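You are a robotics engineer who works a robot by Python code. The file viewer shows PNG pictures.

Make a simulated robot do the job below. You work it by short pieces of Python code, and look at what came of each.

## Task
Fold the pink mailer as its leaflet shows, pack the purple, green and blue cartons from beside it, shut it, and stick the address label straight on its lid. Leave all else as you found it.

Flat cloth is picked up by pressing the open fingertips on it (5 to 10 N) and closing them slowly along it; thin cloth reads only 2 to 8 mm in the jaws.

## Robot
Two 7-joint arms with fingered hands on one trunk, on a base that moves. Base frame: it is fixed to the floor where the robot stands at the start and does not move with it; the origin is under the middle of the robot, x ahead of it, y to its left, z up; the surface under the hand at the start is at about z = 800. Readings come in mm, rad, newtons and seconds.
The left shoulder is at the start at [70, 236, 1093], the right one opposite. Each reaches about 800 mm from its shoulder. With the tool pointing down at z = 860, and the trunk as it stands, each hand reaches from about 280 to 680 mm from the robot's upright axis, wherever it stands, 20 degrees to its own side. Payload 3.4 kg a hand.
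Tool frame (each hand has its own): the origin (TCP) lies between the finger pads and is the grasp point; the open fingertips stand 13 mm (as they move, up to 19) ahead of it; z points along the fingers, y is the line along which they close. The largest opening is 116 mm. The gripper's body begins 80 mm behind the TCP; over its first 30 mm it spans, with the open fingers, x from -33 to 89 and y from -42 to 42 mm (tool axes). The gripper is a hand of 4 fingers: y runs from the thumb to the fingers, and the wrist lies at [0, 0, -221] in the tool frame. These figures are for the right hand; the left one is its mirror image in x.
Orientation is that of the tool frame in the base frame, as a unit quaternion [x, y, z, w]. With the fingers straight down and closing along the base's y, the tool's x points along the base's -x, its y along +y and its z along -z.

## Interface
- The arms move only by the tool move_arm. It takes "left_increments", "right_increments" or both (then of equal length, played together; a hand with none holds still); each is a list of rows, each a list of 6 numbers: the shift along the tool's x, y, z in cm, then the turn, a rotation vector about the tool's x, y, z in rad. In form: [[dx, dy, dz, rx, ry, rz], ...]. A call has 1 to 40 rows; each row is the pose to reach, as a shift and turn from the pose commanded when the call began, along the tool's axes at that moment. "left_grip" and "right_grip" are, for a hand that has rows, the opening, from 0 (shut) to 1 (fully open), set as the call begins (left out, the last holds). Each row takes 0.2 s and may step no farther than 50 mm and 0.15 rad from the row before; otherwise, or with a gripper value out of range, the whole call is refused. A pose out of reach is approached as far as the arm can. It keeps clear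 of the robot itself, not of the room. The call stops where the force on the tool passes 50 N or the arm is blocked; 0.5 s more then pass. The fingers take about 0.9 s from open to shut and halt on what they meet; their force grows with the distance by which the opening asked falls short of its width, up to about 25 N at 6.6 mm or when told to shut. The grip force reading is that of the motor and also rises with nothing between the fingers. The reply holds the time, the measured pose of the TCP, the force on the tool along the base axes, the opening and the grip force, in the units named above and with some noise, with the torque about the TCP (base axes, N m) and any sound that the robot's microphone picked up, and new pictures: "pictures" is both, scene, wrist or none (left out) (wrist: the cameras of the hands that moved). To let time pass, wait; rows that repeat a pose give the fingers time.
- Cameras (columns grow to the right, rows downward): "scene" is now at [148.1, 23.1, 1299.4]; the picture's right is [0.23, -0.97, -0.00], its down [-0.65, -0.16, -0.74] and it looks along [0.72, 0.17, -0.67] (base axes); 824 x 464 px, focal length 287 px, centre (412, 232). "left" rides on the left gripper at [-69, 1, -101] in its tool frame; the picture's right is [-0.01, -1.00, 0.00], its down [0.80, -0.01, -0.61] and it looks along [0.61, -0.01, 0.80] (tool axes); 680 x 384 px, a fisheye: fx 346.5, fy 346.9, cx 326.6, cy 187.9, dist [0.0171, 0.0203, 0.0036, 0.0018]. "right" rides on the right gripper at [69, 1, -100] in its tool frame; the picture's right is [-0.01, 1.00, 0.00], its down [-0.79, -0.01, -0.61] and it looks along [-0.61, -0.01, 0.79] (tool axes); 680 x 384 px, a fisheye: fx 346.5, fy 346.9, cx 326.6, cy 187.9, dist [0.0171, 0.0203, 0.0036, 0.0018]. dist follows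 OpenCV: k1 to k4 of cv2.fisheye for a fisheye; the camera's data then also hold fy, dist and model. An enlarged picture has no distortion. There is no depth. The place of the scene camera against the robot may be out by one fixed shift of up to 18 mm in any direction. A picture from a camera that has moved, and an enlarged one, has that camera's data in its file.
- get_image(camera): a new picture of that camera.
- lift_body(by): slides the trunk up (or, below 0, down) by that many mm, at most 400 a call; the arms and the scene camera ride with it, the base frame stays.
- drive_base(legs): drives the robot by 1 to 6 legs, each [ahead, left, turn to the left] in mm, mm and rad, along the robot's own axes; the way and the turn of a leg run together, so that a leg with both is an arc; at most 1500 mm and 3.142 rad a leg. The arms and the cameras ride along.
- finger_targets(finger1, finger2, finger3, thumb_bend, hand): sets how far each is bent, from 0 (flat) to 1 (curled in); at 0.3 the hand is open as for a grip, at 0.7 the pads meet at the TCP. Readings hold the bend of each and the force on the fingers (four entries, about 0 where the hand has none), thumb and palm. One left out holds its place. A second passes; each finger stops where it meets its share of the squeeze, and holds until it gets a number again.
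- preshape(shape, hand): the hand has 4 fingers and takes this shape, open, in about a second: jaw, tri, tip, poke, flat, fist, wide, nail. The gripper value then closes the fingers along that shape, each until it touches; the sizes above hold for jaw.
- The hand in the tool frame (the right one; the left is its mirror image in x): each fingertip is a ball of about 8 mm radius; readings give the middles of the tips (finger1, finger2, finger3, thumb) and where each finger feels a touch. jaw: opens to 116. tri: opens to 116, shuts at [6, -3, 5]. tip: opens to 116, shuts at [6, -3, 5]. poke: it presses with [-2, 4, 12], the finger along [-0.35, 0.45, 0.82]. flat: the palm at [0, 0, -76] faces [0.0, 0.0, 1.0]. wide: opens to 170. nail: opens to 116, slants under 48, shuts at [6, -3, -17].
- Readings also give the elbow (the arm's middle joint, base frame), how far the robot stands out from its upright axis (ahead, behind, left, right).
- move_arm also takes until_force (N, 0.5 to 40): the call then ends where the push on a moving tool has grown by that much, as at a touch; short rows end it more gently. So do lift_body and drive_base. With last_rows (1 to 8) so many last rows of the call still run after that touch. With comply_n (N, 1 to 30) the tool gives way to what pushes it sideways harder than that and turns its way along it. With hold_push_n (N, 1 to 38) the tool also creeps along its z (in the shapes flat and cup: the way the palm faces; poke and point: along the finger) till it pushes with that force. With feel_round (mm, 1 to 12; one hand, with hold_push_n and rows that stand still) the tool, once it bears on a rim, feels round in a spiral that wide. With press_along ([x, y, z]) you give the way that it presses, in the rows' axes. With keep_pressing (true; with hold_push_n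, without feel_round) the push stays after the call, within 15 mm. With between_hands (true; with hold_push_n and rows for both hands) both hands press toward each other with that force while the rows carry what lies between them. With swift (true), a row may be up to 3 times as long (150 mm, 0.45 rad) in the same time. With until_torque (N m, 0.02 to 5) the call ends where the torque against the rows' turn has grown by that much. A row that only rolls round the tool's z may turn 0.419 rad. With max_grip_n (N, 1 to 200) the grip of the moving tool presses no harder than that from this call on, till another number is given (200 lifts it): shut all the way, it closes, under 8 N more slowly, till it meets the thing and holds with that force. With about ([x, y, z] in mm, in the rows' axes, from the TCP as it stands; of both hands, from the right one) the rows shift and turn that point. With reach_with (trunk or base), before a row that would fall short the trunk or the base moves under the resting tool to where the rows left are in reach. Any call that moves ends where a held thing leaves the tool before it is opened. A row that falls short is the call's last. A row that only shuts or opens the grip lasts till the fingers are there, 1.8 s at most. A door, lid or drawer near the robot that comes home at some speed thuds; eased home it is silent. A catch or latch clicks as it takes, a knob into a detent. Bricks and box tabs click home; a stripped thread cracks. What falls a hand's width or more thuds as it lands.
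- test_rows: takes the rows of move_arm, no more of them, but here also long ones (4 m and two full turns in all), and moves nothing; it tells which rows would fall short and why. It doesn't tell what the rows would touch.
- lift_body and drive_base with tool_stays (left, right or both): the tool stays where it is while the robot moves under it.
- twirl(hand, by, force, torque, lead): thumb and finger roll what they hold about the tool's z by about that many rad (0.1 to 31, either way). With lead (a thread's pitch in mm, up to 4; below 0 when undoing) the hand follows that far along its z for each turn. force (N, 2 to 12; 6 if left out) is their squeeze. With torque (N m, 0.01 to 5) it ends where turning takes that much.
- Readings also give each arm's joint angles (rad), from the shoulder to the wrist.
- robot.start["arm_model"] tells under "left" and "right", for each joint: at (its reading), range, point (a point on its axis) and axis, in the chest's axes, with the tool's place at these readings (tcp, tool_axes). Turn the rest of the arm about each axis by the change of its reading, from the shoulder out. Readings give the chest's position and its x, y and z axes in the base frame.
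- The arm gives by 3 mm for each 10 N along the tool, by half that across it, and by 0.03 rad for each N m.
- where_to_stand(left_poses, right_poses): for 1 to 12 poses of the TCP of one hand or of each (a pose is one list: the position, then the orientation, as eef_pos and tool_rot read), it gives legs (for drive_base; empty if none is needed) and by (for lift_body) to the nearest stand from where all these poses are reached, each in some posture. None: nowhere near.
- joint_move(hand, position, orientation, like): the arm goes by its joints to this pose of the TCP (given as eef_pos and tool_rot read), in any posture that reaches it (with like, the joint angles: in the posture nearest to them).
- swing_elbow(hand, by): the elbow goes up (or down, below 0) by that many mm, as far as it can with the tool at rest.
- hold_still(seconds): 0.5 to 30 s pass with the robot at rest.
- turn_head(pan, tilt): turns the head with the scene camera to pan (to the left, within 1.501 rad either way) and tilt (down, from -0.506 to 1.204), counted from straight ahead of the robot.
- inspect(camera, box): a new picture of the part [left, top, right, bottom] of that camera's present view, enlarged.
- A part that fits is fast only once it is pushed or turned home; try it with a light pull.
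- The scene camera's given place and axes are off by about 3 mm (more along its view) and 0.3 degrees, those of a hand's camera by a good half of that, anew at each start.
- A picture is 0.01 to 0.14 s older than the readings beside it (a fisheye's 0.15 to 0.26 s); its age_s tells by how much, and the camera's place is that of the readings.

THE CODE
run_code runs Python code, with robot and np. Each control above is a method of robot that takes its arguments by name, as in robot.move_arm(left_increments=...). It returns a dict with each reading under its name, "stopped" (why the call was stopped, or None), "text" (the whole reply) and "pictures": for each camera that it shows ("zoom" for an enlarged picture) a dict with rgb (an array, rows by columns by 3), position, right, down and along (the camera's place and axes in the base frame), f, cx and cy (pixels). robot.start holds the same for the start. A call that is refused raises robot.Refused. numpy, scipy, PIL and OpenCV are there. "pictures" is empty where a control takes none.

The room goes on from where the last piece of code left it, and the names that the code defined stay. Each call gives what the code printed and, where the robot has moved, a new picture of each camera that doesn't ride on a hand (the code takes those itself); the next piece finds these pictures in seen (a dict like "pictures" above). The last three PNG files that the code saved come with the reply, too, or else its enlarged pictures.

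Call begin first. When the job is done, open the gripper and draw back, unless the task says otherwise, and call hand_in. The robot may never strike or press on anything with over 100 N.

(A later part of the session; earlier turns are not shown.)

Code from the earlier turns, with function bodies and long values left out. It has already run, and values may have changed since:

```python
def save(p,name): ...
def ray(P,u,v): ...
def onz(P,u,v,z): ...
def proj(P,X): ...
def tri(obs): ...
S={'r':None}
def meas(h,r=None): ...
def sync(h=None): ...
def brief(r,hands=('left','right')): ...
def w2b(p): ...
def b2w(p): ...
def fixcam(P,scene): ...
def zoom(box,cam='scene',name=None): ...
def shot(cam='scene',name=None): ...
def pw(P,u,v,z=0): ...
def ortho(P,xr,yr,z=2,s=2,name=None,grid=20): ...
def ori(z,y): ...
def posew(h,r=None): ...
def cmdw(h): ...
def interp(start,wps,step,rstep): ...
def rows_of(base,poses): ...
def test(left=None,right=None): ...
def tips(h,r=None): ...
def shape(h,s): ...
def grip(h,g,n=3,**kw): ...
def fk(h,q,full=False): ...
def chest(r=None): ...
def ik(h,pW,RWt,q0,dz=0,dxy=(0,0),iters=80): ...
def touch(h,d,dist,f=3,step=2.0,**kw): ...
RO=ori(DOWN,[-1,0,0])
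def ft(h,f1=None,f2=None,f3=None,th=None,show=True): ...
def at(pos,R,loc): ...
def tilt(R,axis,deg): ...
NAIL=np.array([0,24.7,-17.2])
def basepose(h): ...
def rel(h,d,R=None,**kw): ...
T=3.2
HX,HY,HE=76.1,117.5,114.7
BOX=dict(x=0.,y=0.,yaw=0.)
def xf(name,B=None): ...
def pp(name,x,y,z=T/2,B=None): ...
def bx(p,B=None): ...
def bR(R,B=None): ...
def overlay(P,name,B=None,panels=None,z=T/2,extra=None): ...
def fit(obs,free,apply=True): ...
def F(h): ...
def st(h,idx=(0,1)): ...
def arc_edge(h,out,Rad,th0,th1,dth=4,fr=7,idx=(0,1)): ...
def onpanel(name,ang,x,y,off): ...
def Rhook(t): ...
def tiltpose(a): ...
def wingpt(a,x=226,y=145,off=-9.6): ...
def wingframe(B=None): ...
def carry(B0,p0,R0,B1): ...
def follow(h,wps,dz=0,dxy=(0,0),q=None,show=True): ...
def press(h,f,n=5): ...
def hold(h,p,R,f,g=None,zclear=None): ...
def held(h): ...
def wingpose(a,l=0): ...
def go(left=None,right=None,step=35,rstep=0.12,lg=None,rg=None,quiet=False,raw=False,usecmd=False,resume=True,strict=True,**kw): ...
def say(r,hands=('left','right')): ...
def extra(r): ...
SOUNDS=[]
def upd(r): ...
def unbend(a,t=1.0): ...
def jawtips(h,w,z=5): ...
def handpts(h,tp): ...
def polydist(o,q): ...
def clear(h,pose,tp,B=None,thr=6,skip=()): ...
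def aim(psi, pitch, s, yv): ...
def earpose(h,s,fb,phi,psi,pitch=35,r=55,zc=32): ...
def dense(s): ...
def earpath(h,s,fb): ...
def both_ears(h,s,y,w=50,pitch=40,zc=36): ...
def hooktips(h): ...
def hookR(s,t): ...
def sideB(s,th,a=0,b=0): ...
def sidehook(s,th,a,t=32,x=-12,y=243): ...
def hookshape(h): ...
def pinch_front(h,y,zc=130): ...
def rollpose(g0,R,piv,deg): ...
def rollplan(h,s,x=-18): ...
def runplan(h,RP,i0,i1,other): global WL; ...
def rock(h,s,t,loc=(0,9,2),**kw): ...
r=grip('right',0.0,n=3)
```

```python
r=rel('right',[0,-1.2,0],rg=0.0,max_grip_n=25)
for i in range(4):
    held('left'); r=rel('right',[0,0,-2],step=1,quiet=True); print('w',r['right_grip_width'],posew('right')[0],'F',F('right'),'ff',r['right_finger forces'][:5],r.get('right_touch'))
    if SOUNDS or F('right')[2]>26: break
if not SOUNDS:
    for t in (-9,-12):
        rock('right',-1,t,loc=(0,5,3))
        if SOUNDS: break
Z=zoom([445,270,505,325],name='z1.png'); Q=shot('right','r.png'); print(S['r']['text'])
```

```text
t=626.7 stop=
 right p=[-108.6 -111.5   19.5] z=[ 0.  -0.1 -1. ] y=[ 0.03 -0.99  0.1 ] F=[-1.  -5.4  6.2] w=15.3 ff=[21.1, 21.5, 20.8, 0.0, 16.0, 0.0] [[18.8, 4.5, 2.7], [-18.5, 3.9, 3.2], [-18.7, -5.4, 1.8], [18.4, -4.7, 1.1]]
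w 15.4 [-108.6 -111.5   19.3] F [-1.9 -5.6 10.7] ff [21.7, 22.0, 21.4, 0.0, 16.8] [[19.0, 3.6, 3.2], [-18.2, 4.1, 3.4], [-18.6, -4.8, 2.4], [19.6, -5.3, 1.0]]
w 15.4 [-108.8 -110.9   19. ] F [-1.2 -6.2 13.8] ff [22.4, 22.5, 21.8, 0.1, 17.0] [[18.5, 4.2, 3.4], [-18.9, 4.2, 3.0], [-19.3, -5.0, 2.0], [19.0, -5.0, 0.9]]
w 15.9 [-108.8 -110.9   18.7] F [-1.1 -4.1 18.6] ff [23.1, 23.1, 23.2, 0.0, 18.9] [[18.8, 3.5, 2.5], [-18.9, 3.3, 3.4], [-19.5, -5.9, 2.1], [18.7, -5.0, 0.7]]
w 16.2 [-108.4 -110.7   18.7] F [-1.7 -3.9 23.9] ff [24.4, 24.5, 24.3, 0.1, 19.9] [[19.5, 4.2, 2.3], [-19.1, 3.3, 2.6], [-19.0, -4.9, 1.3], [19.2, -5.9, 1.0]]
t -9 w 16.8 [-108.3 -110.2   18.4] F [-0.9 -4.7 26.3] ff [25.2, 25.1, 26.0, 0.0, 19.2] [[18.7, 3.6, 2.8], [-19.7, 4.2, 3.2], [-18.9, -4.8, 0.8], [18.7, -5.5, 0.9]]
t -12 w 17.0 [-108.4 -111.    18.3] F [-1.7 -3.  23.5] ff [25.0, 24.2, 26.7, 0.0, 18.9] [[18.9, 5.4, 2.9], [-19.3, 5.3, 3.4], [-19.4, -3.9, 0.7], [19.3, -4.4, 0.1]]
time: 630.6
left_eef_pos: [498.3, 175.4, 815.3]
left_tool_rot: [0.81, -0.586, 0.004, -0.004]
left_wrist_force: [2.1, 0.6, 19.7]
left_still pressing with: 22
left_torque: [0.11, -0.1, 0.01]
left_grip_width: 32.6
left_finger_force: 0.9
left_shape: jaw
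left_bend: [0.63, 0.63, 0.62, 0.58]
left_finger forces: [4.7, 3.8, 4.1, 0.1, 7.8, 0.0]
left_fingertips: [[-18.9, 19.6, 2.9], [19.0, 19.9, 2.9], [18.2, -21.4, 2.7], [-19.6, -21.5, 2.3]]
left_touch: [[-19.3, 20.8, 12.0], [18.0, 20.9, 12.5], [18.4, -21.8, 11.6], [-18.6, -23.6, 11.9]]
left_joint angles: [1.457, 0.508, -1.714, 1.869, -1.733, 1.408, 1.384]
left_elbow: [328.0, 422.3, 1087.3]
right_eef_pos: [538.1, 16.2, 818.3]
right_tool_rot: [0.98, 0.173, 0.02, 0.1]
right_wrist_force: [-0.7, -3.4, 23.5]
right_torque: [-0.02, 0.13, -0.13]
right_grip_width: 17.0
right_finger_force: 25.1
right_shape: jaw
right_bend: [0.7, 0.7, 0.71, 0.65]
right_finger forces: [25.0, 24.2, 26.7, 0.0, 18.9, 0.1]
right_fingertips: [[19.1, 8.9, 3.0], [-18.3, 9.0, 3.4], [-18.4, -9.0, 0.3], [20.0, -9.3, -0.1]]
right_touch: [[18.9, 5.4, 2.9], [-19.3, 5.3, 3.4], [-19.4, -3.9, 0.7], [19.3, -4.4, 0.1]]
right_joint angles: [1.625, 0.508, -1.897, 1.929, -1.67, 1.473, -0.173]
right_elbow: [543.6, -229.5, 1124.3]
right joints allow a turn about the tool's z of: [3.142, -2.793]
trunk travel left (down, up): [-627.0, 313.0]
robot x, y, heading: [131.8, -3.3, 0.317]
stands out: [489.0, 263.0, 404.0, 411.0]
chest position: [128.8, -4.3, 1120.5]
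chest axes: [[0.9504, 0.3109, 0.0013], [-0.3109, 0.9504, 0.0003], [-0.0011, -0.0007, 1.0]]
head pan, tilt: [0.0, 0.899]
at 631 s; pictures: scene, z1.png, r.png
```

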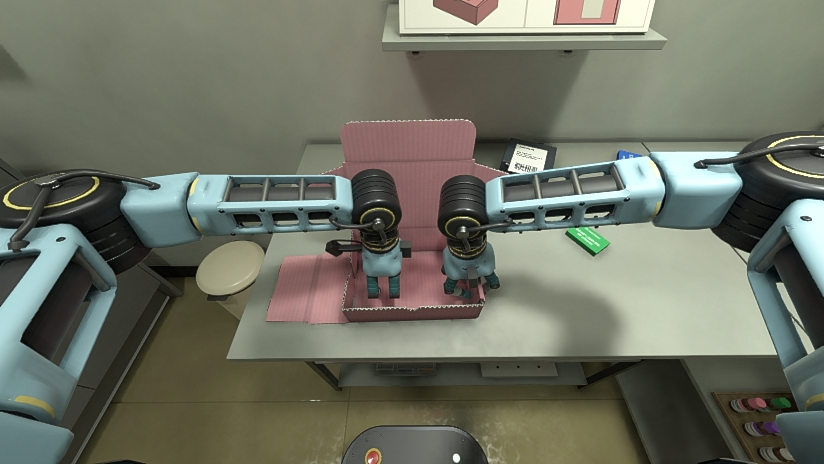

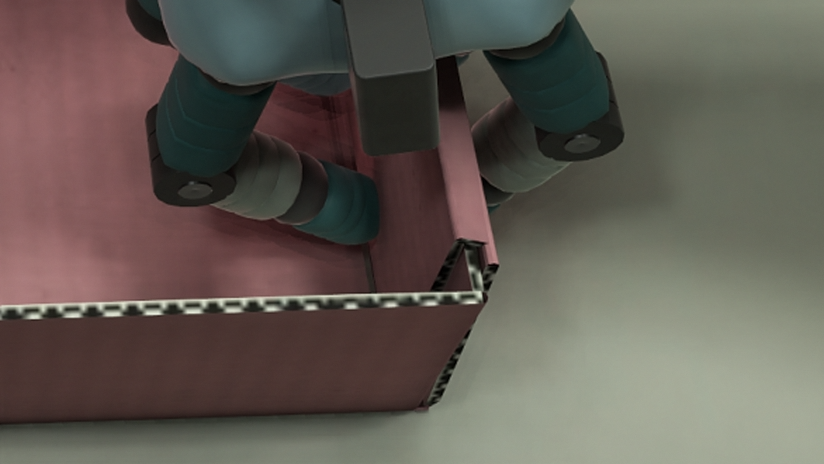

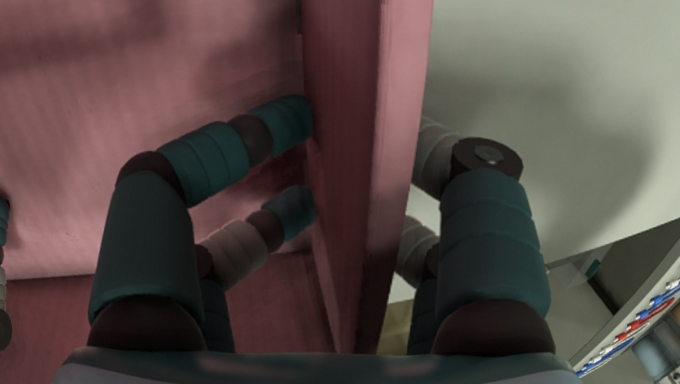

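```python
Za=zoom([260,0,350,90],'right','z0.png'); Zb=zoom([290,250,400,360],'right','z1.png')
B=sideB(-1,90,90,90)
for p in ([24.5,-108.9,3.2],[55.5,-108.9,3.2],[24.5,-113.3,3.2],[-55,-108.9,3.2]): print(proj(Za,w2b(bx(p))))
Zc=zoom([200,310,450,360],'left','z2.png')
```

```text
[[353.6 320.5]]
[[ 318.8 -491.7]]
[[440.8 315.5]]
[[ 404.3 1507.3]]
at 631 s; pictures: z0.png, z1.png, z2.png
```

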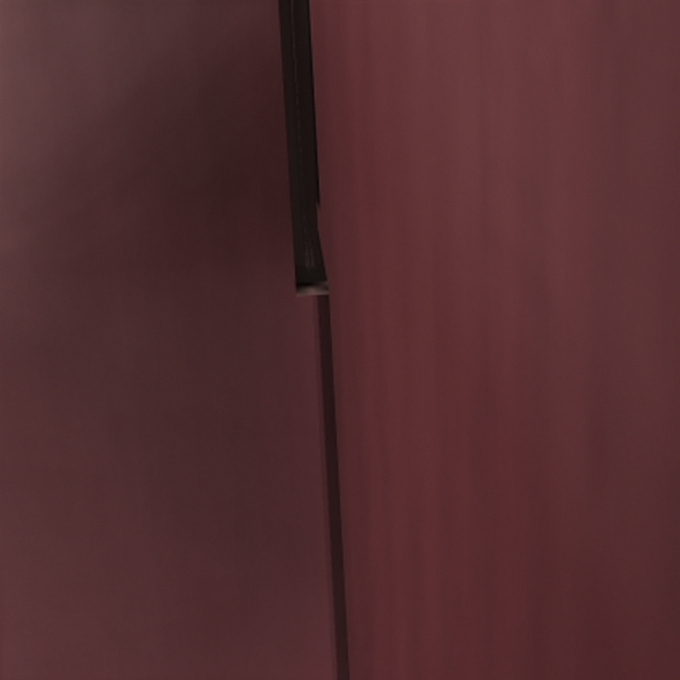

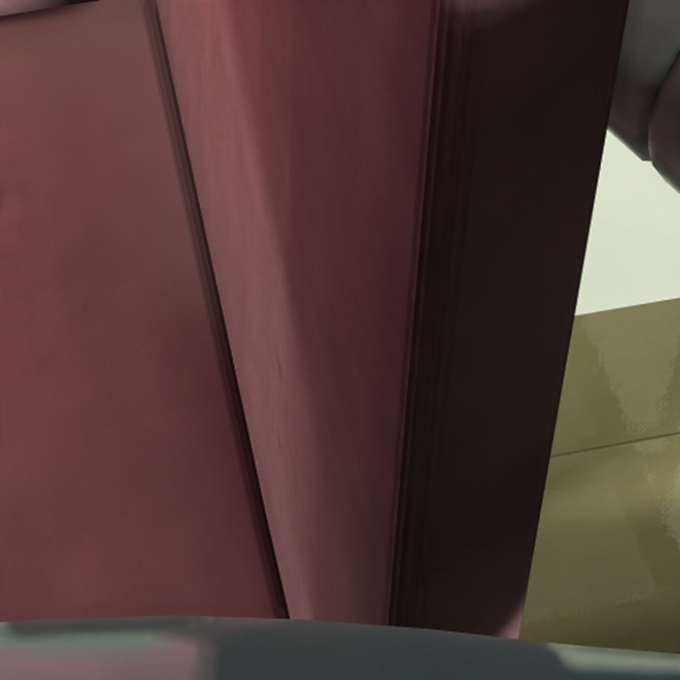

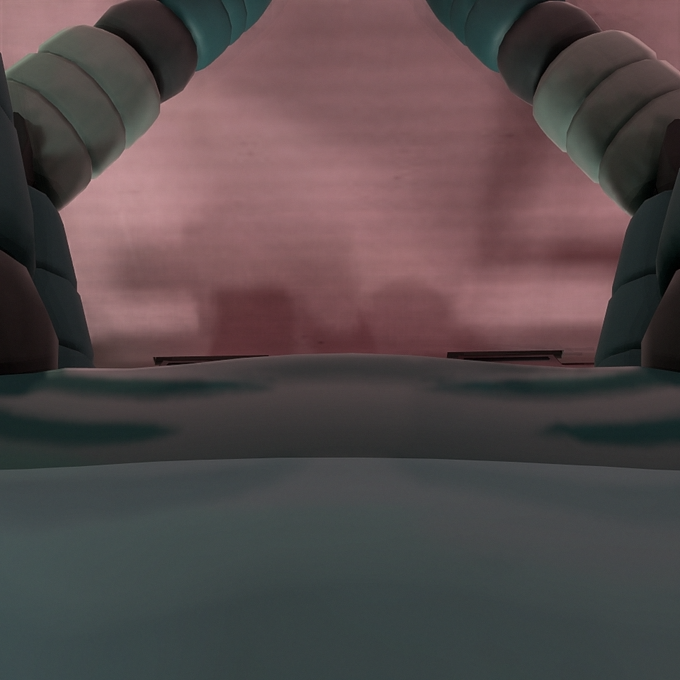

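```python
r=go(right=at(bx([-18,-113,14]),hookR(-1,-6),[0,0,3]),rg=26/116,max_grip_n=200,usecmd=True,step=2,rstep=0.04)
r=grip('right',40/116,n=4); say(r,['right'])
Z=zoom([445,270,505,325],name='z0.png'); Q=shot('right','r.png');
```

```text
t=632.4 stop=
 right p=[-107.6 -109.7   19.3] z=[ 0.01 -0.09 -1.  ] y=[ 0.03 -1.    0.09] F=[-0.5  1.1  0.2] w=22.0 ff=[0.2, 0.3, 0.1, 0.1, 1.0, 0.1] [None, None, None, [18.9, -4.9, 1.6]]
t=634.2 stop=
 right p=[-107.8 -109.8   19.6] z=[ 0.01 -0.09 -1.  ] y=[ 0.03 -1.    0.09] F=[0.6 0.3 0.5] w=39.4 ff=[0.0, 0.0, 0.7, 0.1, 0.4, 0.0] [None, None, [-18.8, -31.9, 14.1], [19.3, -21.0, 7.3]]
at 634 s; pictures: scene, z0.png, r.png
```

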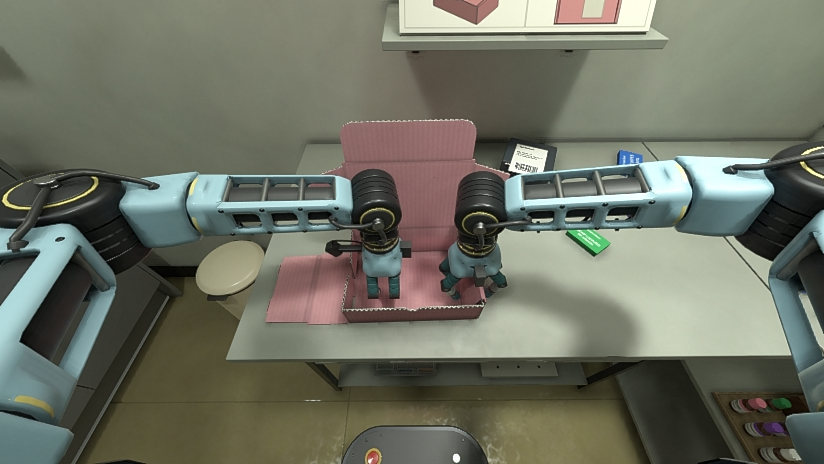

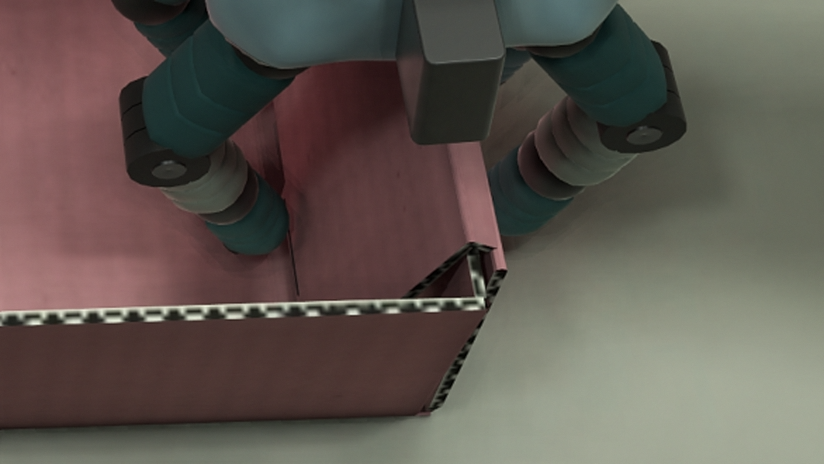

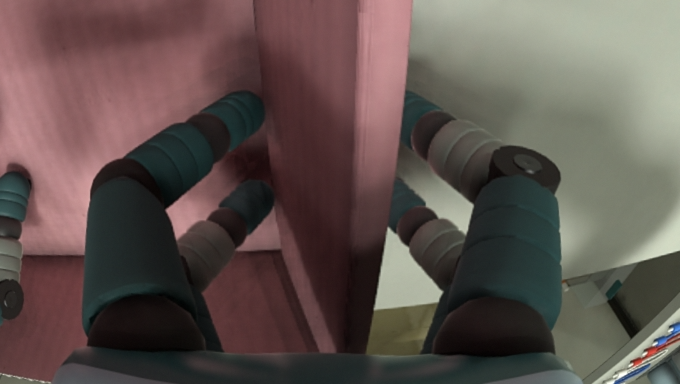

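```python
sync('right')
go(right=[(bx([-18,-108,30]),hookR(-1,0))],rg=62/116,step=5,quiet=True)
go(right=[(bx([-18,-106,60]),hookR(-1,5)),(bx([-18,-112,85]),hookR(-1,5)),(bx([-18,-118,125]),hookR(-1,5))],step=6,quiet=True); st('right')
shape('right','nail'); r=grip('right',62/116,n=4); print(r['right_fingertips'],r['right_grip_width'])
upd(robot.hold_still(seconds=1))
Z=zoom([420,235,520,335],name='z0.png'); overlay(Z,'z1.png',sideB(-1,75,50,85),panels=['sideR','spineR','innerR','base']); Q=shot('right'); overlay(Q,'r.png',sideB(-1,75,50,85),panels=['sideR','spineR','innerR','base'])
```

```text
tip [-106.7 -152.5  118. ] F [-0.1 -0.2 -0.1] ff [0.1, 0.0, 0.0, 0.0] touch None cmd [-108.  -115.9  125. ] 
[[19.4, 38.6, -4.3], [-19.6, 38.8, -4.4], [-18.8, -37.6, -3.9], [19.6, -38.5, -4.9]] 62.3
at 643 s; pictures: scene, z0.png, z1.png, r.png
```

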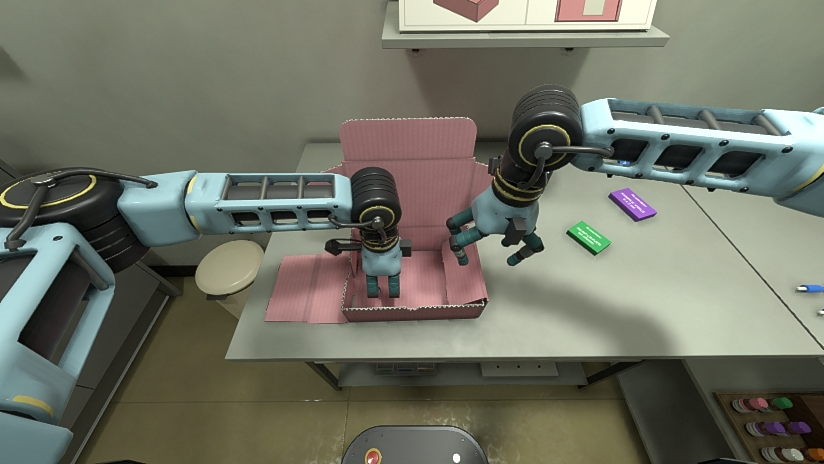

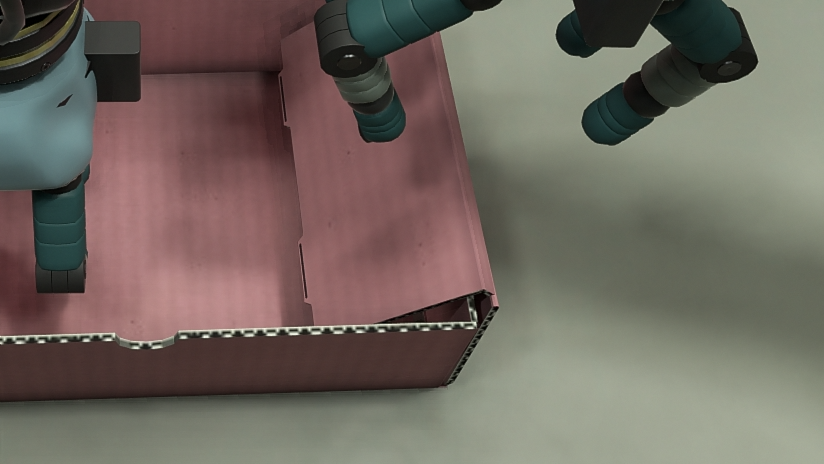

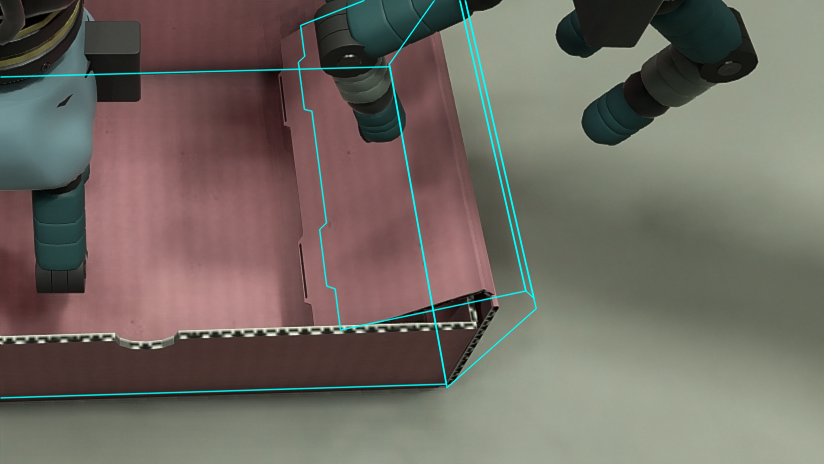

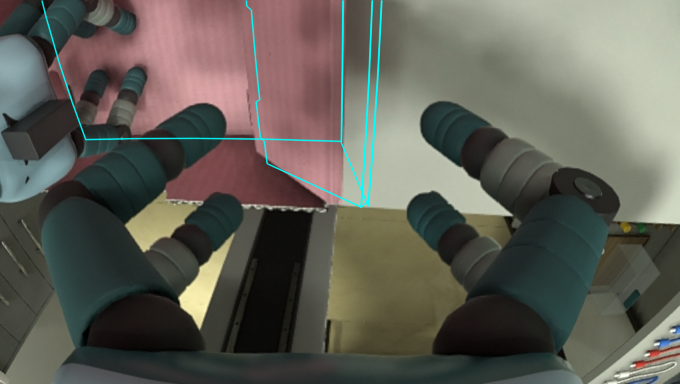

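```python
def nailz(w): return float(np.interp(w,[0,29,35,41,49,62,69],[-18,-17.5,-17,-16,-13,-4.3,2]))
def straddle(h,s,x=-18,other='left'):
    gk='lg' if h=='left' else 'rg'; R=hookR(s,0)
    go(**{h:(bx([x,s*105,100]),R),gk:48/116},quiet=True,step=15); grip(h,48/116,n=2)
    for u,zt,w in ((105,68,None),(99,56,None),(98,46,None),(101,36,38),(105,29,26)):
        held(other); wn=w or 48
        r=go(**{h:(bx([x,s*u,zt+nailz(wn)]),R),gk:(w/116 if w else None)},step=4,quiet=True)
        print(u,zt,'w',r[h+'_grip_width'],'F',F(h),'ff',r[h+'_finger forces'],r.get(h+'_touch'))
    r=go(**{h:(bx([x,s*113,10]),R),gk:0.0},step=2,max_grip_n=10,quiet=True)
    r=grip(h,0.0,n=4); r=grip(h,0.0,n=2); say(r,[h]); print(r[h+'_fingertips'])
straddle('right',-1)
Z=zoom([445,270,505,325],name='z0.png'); Q=shot('right','r.png');
```

```text
105 68 w 47.9 F [-0.1  0.4  0.6] ff [0.1, 0.0, 0.0, 0.0, 0.0, 0.0] None
99 56 w 47.9 F [ 0.2 -1.1  0.7] ff [0.5, 0.4, 0.1, 0.0, 0.0, 0.0] [[19.0, 22.9, -13.4], [-19.3, 21.0, -14.3], None, None]
98 46 w 47.5 F [-0.2 -0.7  0. ] ff [1.1, 0.3, 0.1, 0.1, 0.0, 0.1] [[18.6, 20.9, -14.4], None, None, None]
(resuming after: held thing left)
101 36 w 37.9 F [-0.3 -1.2  0.8] ff [0.9, 0.8, 0.1, 0.1, 0.3, 0.0] [[18.9, 19.1, -16.7], [-19.0, 19.4, -15.6], None, None]
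(resuming after: held thing left)
105 29 w 26.2 F [-0.8  1.   1.1] ff [0.1, 0.0, 0.2, 0.0, 0.6, 0.0] [None, None, None, [19.0, -15.0, -15.5]]
t=657.1 stop=
 right p=[-108.1 -112.1   11.1] z=[-0. -0. -1.] y=[ 0.03 -1.    0.  ] F=[ 0.1 -3.6 -0.5] w=11.2 ff=[4.5, 4.6, 5.6, 0.0, 0.8, 0.0] [[19.1, 3.1, -19.9], [-19.1, 3.9, -20.4], [-19.4, -4.8, -19.5], [18.8, -5.4, -20.1]]
[[19.6, 10.2, -19.5], [-18.9, 10.2, -19.7], [-18.9, -10.1, -19.7], [19.0, -11.9, -20.0]]
at 657 s; pictures: scene, z0.png, r.png
```

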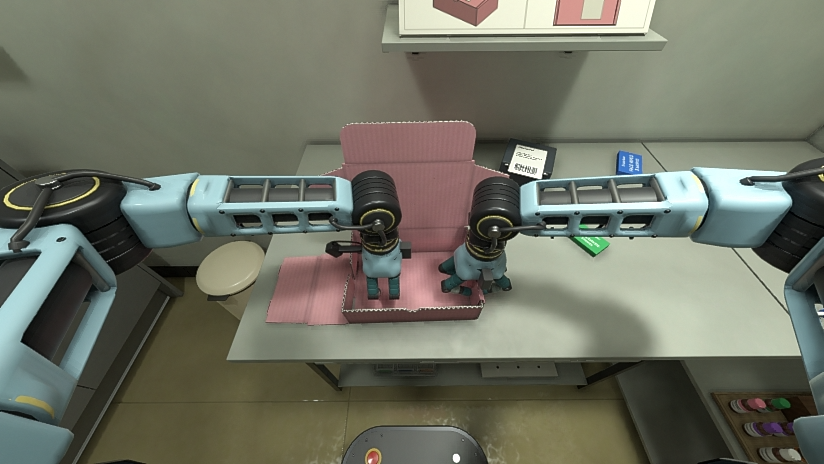

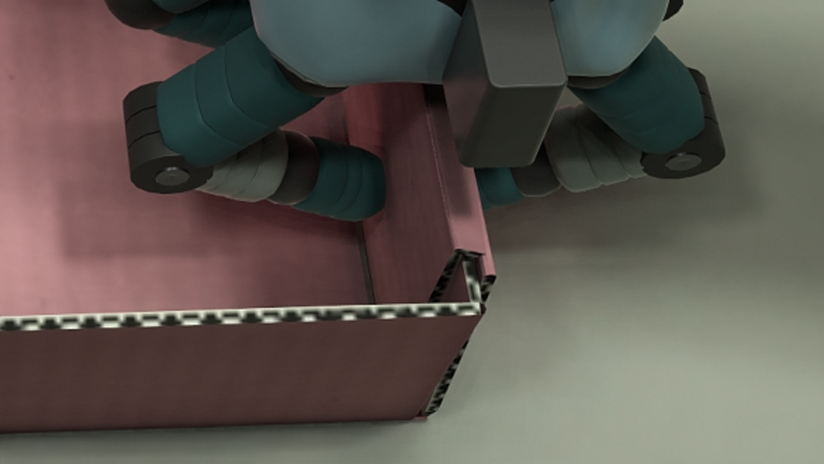

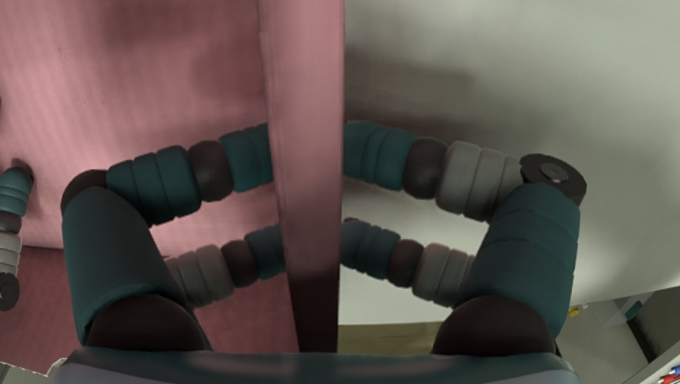

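```python
def palmpress(h,fmax=32,n=14,other='left'):
    n0=len(SOUNDS)
    for i in range(n):
        if other: held(other)
        r=rel(h,[0,0,-2],step=1,quiet=True,**({('lg' if h=='left' else 'rg'):0.0,'max_grip_n':6} if i==0 else {}))
        print('w',r[h+'_grip_width'],posew(h)[0],'F',F(h),'ff',r[h+'_finger forces'],'tipz %.1f'%np.mean(np.array(r[h+'_fingertips'])[:,2])); extra(r)
        if len(SOUNDS)>n0 or F(h)[2]>fmax: break
palmpress('right')
Z=zoom([445,270,505,325],name='z0.png'); Q=shot('right','r.png');
```

```text
w 11.7 [-107.9 -112.5   10.6] F [-0.4 -0.8  4.4] ff [2.8, 2.7, 4.6, 0.0, 0.3, 0.0] tipz -19.6
w 11.7 [-107.1 -112.4    9.2] F [-0.6 -0.3  5.9] ff [2.5, 2.6, 5.0, 0.0, 0.2, 0.0] tipz -19.7
w 11.6 [-107.5 -112.4    4.9] F [-0.  -2.3  4.7] ff [3.1, 3.0, 3.6, 0.0, 0.1, 0.0] tipz -19.2
w 11.6 [-107.8 -112.3    6.4] F [ 0.8 -2.6  4.8] ff [3.0, 2.9, 3.5, 0.1, 0.1, 0.0] tipz -19.2
w 11.6 [-107.7 -110.5    2. ] F [ 0.2 -1.1  3.7] ff [2.5, 2.7, 4.1, 0.0, 0.1, 0.0] tipz -19.2
w 11.6 [-108.4 -112.8   -0.7] F [ 1.3 -1.4  4.1] ff [3.0, 3.0, 3.6, 0.0, 0.1, 0.0] tipz -19.2
w 11.6 [-109.  -112.    -1.5] F [ 0.6 -1.   4.9] ff [2.6, 2.6, 4.0, 0.0, 0.2, 0.3] tipz -19.2
w 11.6 [-108.1 -112.3   -2.1] F [-0.1 -3.   6.6] ff [3.0, 3.0, 3.5, 0.0, 0.1, 2.1] tipz -19.2
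w 11.7 [-108.  -111.4   -3. ] F [-1.2 -4.8 11. ] ff [3.2, 3.4, 3.3, 0.0, 0.0, 5.5] tipz -19.2
w 11.7 [-107.2 -111.5   -2.9] F [-2.5 -3.9 15.3] ff [3.4, 3.5, 3.1, 0.1, 0.0, 9.1] tipz -19.2
(resuming after: held thing left)
w 11.5 [-107.1 -112.4   -5. ] F [ 0.  -1.3 19.4] ff [2.6, 2.7, 3.6, 0.0, 0.0, 13.9] tipz -19.4
w 11.5 [-107.8 -111.7   -5.8] F [ 1.  -1.7 21.6] ff [2.9, 3.1, 3.4, 0.0, 0.1, 16.9] tipz -19.4
  SOUND: heard: click, click
(resuming after: held thing left)
(resuming after: held thing left)
w 11.4 [-107.2 -111.9   -7. ] F [ 0.3 -4.  25.8] ff [2.6, 2.6, 3.4, 0.0, 0.0, 22.0] tipz -19.1
at 672 s; pictures: scene, z0.png, r.png
```

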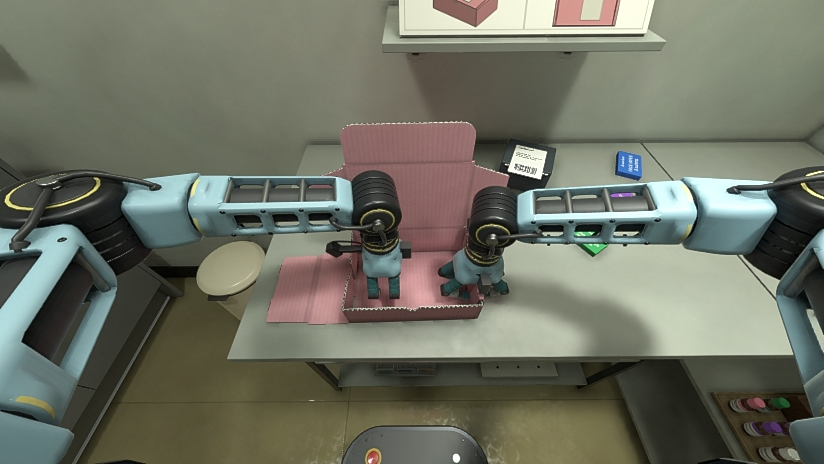

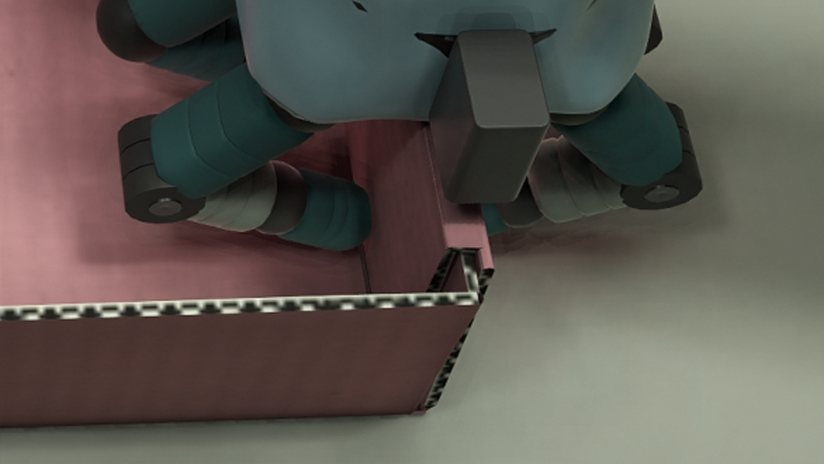

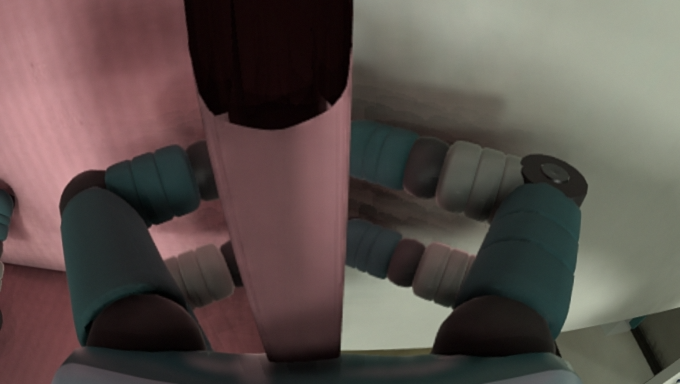

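```python
upd(robot.hold_still(seconds=1.0))
sync('right')
r=go(right=(bx([-18,-113.5,3]),hookR(-1,0)),rg=30/116,max_grip_n=200,step=3,quiet=True); grip('right',30/116,n=3)
go(right=(bx([-18,-113.5,95]),hookR(-1,0)),step=15,quiet=True)
go(right=(bx([-30,-200,130]),hookR(-1,0)),quiet=True)
BOX.update(sideR=90,spineR=90,innerR=90,earFR=90,earBR=90)
Z=zoom([320,200,520,335],name='z0.png'); overlay(Z,'z1.png',dict(BOX,front=87,back=87))
```

```text
at 681 s; pictures: scene, z0.png, z1.png
```

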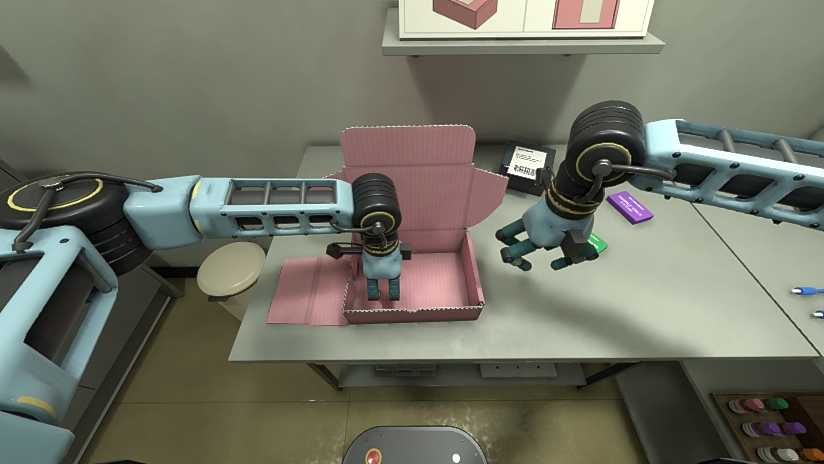

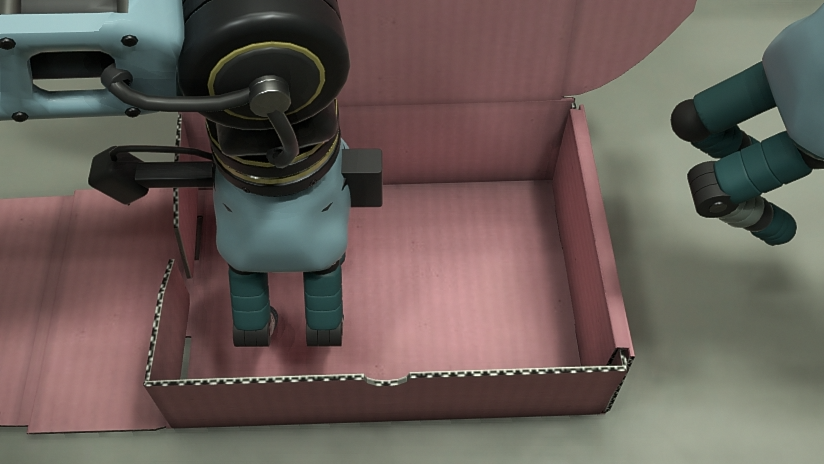

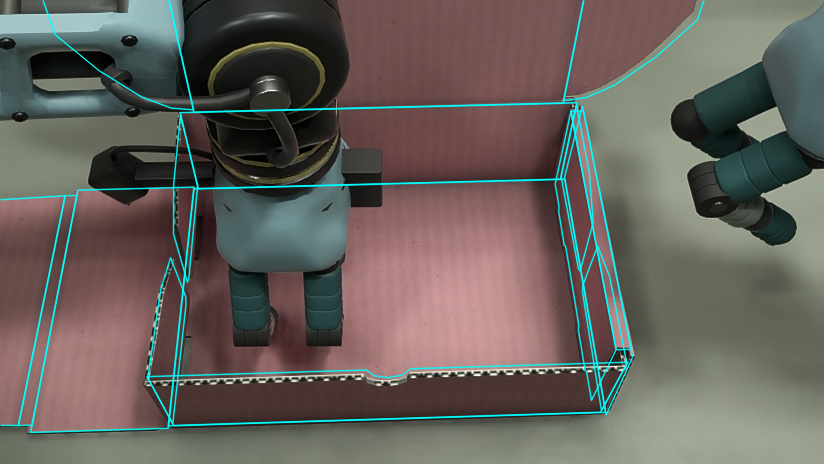

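```python
BOX.update(front=84.5,back=84.5)
sync('left'); rel('left',[0,0,110],quiet=True,step=20)
go(left=at(bx([-12,305,110]),hookR(1,32),NAIL),quiet=True)
hookshape('left'); shape('right','jaw')
go(right=(bx([-70,-60,140]),bR(RO)),quiet=True,rg=0.35)
g0,Rg=pinch_front('right',-35)
piv=bx([0,-119,0])
go(right=rollpose(g0+[0,0,1],Rg,piv,6.5),step=4,rstep=0.02)
go(left=at(bx([-12,300,14]),hookR(1,32),NAIL),step=15)
Z=zoom([220,180,520,360],name='z0.png'); Q=shot('left','l.png');
```

```text
{'finger3': 0.0, 'thumb_bend': 0.0} [[-19.0, 25.1, -16.5], [18.8, 23.9, -17.3], [18.7, -92.6, -11.6], [-18.9, -91.6, -10.6]] [0.62, 0.62, 0.0, 0.02] fingers
t=705.5 stop=
 right p=[-175.8  -38.2   56.3] z=[ 0.1   0.01 -1.  ] y=[-0.99 -0.04 -0.1 ] F=[ 0.2  0.5 -0.1] w=1.0 ff=[15.8, 16.8, 16.0, 0.0, 16.5, 0.0] [[19.3, -0.1, 4.4], [-19.9, -0.1, 3.6], [-18.8, -3.0, 4.7], [19.6, -2.6, 3.7]]
t=707.1 stop=
 right p=[-173.   -43.1   68.3] z=[ 0.08  0.11 -0.99] y=[-1.   -0.02 -0.09] F=[0.3 0.4 0.2] w=1.1 ff=[16.7, 16.4, 15.9, 0.0, 17.0, 0.1] [[19.2, -0.2, 4.6], [-18.7, 0.3, 4.0], [-19.7, -3.3, 4.1], [17.9, -3.4, 3.8]]
t=708.9 stop=
 left p=[-113.8  273.2    6.9] z=[ 0.01 -0.53 -0.85] y=[-0.03  0.85 -0.53] F=[-0.3 -0.2  0.1] w=102.0 ff=[0.1, 0.0, 0.0, 0.1, 0.0, 0.0]
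at 709 s; pictures: scene, z0.png, l.png
```

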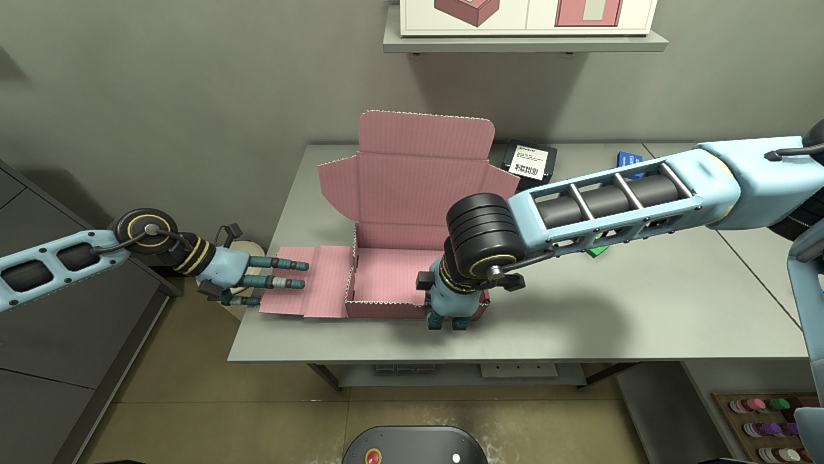

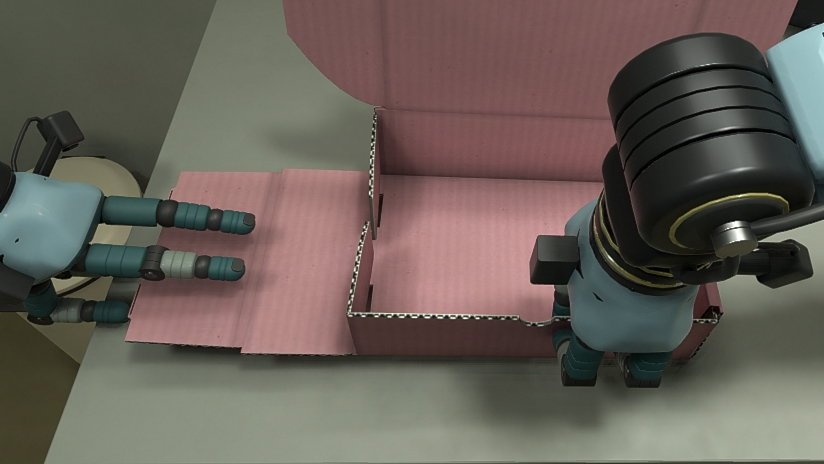

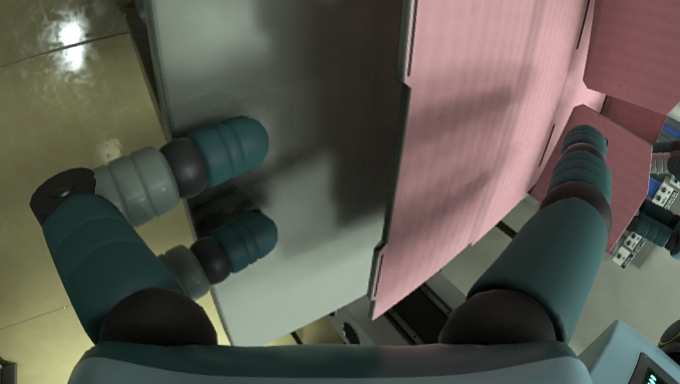

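```python
X,e=tri([(Z,125,341),(Q,372,319)]); print(b2w(X),e); print(tips('left'),cmdw('left')[0])
assert b2w(X)[2]>32
go(left=at(bx([-12,285,16]),hookR(1,32),NAIL),step=5,quiet=True); print(tips('left')[:2])
go(left=at(bx([-12,239,15]),hookR(1,32),NAIL),step=8); print(tips('left')[:2])
go(right=rollpose(g0+[0,0,1.5],Rg,piv,0),step=4,rstep=0.02)
grip('right',0.3,n=4,max_grip_n=200); sync('right')
hold('right',bx([0,-50,17]),bR(RO),22,g=0.3,zclear=110)
Z=zoom([230,190,510,350],name='z0.png'); overlay(Z,'z1.png')
```

```text
[-169.5  267.7   41. ] [0.3244303361788535, 0.32443033617886685]
[[ -95.9  303.9    7.3]
 [-133.6  302.     8.9]
 [-130.   200.    67.2]
 [ -92.   202.1   64.6]] [-115.5  272.1   12.5]
[[ -97.6  287.4   11.7]
 [-135.4  285.5   13.3]]
t=711.8 stop=
 left p=[-114.1  211.6   11.3] z=[ 0.02 -0.53 -0.85] y=[-0.03  0.85 -0.53] F=[ 0.6  1.5 -0.2] w=102.0 ff=[0.1, 0.6, 0.0, 0.1, 0.0, 0.1] [None, [19.0, 35.2, -60.7], None, None]
[[ -96.1  242.3   12.1]
 [-133.9  240.4   13.4]]
t=713.5 stop=
 right p=[-174.4  -34.7   59.1] z=[ 0.09  0.01 -1.  ] y=[-1.   -0.03 -0.09] F=[ 0.4 -0.  -0.5] w=1.2 ff=[16.1, 17.1, 16.7, 0.0, 16.6, 0.0] [[18.5, 0.0, 4.2], [-18.7, 0.2, 4.0], [-19.2, -3.0, 3.8], [17.4, -1.3, 3.9]]
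right pressing [-1.7 -3.7 22.6] [-94.4 -46.   16.4] [7.8, 5.4, 7.8, 0.1]
at 724 s; pictures: scene, z0.png, z1.png
```

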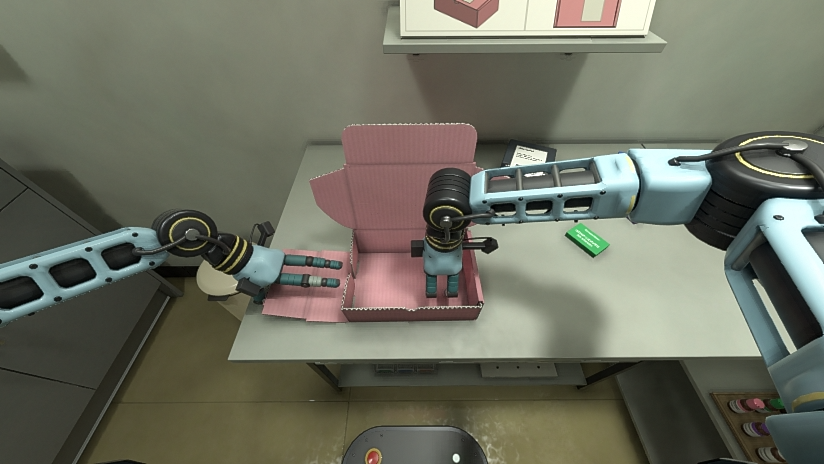

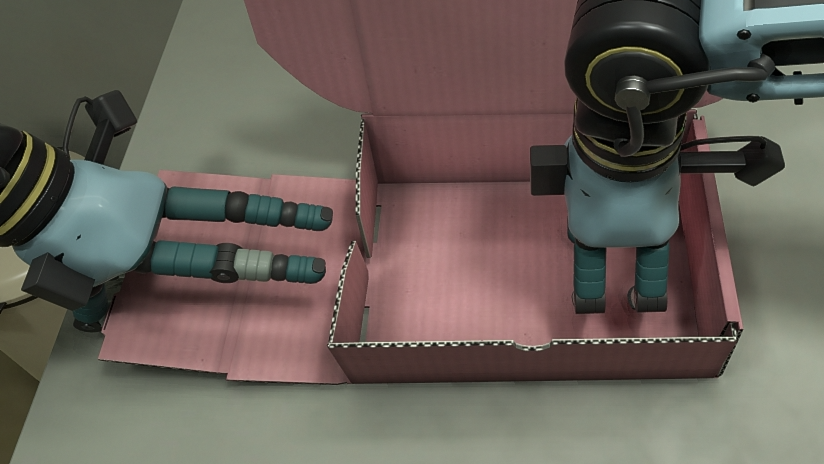

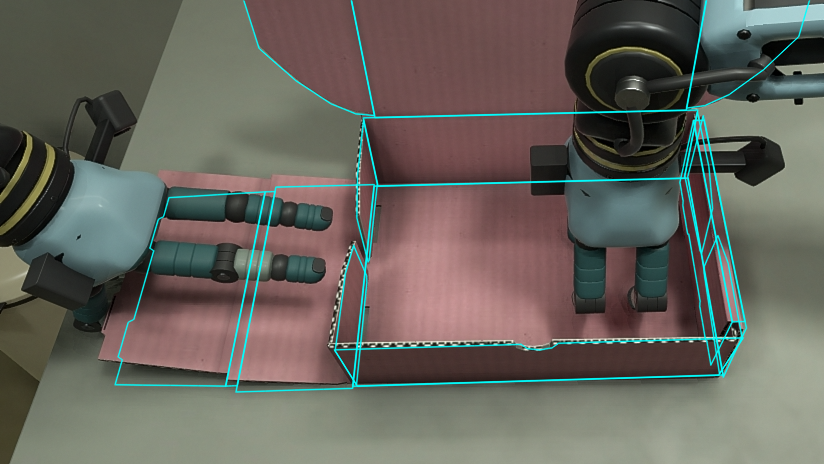

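```python
fit([(Z,'base',(55.5,111.1,T),(378,206)),(Z,'base',(-24.5,111.1,T),(366,307)),(Z,'base',(-76.1,HE,T/2),(350,383)),(Z,'base',(-76.1,-HE,T/2),(718,376)),
 (Z,'front',(-148.9,HE,T/2),(331,345)),(Z,'front',(-148.9,-HE,T/2),(735,339)),(Z,'earFL',(-131,186.4,T/2),(354,241)),(Z,'back',(148.9,HE,T/2),(362,115)),(Z,'back',(148.9,-HE,T/2),(694,110))],['x','y','yaw','front','back','earFL'])
for th,a in [(14,6),(20,8),(30,10),(45,10),(60,10),(72,10),(82,10),(88,11),(90,14)]:
    held('right')
    go(left=sidehook(1,th,a)[0],step=10,quiet=True); print(th,a,end=''); st('left')
Z=zoom([240,150,520,340]); overlay(Z,'z1.png',sideB(1,90,14,14))
upd(robot.hold_still(seconds=4))
go(left=[sidehook(1,th,a)[0] for th,a in [(85,8),(75,5),(65,2),(55,0),(48,0)]],step=12,quiet=True); st('left')
go(left=(cmdw('left')[0]+[0,110,-10],hookR(1,55)),step=15,quiet=True)
shape('left','jaw'); grip('left',0.5,n=6)
Z=zoom([240,170,460,340]); overlay(Z,'z2.png',sideB(1,65,3.5,3.5))
```

```text
{'x': -93.9, 'y': 4.7, 'yaw': 1.3, 'front': 85.1, 'back': 83.9, 'earFL': 92.9} res mm [-0.1 -0.1  0.2 -0.1  1.6  0.1 -2.9  0.2 -1.1  0.2  1.4 -0.7 -0.   0.8 -0.3 -0.2  1.3 -0.1]
14 6 tip [-110.4  244.2   32.3] F [-0.1  0.6 -1.1] ff [0.5, 0.6, 0.0, 0.0] touch [[-18.7, 18.8, -21.0], [19.3, 20.5, -20.5], None, None] cmd [-110.6  213.9   32.4] 
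20 8 tip [-109.8  239.9   48.7] F [ 0.4 -0.6 -1.1] ff [0.7, 0.6, 0.0, 0.0] touch [[-19.6, 19.3, -20.1], [19.3, 19.8, -20.0], None, None] cmd [-110.5  208.4   48.2] 
30 10 tip [-110.8  227.2   70.1] F [ 0.2  0.3 -0.8] ff [0.6, 0.5, 0.0, 0.0] touch [[-19.1, 18.5, -17.5], [18.7, 18.6, -18.1], None, None] cmd [-110.2  196.2   70.5] 
45 10 tip [-109.9  205.6   95. ] F [ 0.4  0.6 -1. ] ff [0.5, 0.6, 0.1, 0.1] touch [[-19.0, 18.0, -16.0], [19.3, 17.5, -16.6], None, None] cmd [-109.8  174.4   95.1] 
60 10 tip [-109.9  177.6  113.8] F [ 0.8  0.6 -1.3] ff [0.5, 0.5, 0.0, 0.0] touch [[-18.5, 19.5, -14.0], [18.8, 19.3, -13.5], None, None] cmd [-109.1  147.   113.2] 
(resuming after: held thing left)
72 10 tip [-108.7  152.1  122.2] F [-0.4  0.9  0.2] ff [0.3, 0.6, 0.0, 0.0] touch [None, [18.7, 19.2, -12.9], None, None] cmd [-108.6  122.3  122.2] 
82 10 tip [-108.6  131.9  128.3] F [ 0.6  1.5 -1.6] ff [0.2, 0.5, 0.0, 0.1] touch [None, [19.5, 20.3, -12.3], None, None] cmd [-108.1  100.7  125.7] 
88 11 tip [-106.9  116.3  127.9] F [-1.1  1.   0.5] ff [0.7, 1.1, 0.1, 0.1] touch [[-16.9, 24.1, -7.9], [19.0, 24.1, -8.1], None, None] cmd [-107.7   85.8  125.6] 
90 14 tip [-107.4  107.7  125.8] F [-0.2  2.1  0.6] ff [1.0, 1.4, 0.0, 0.1] touch [[-18.9, 24.0, -7.0], [18.2, 23.2, -7.0], None, None] cmd [-107.5   76.4  124.1] 
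(resuming after: held thing left)
 tip [-110.6  212.8   88.7] F [ 0.5 -1.2  0.3] ff [0.0, 0.1, 0.1, 0.0] touch None cmd [-109.9  182.1   87.7]
at 751 s; pictures: scene, z1.png, z2.png
```

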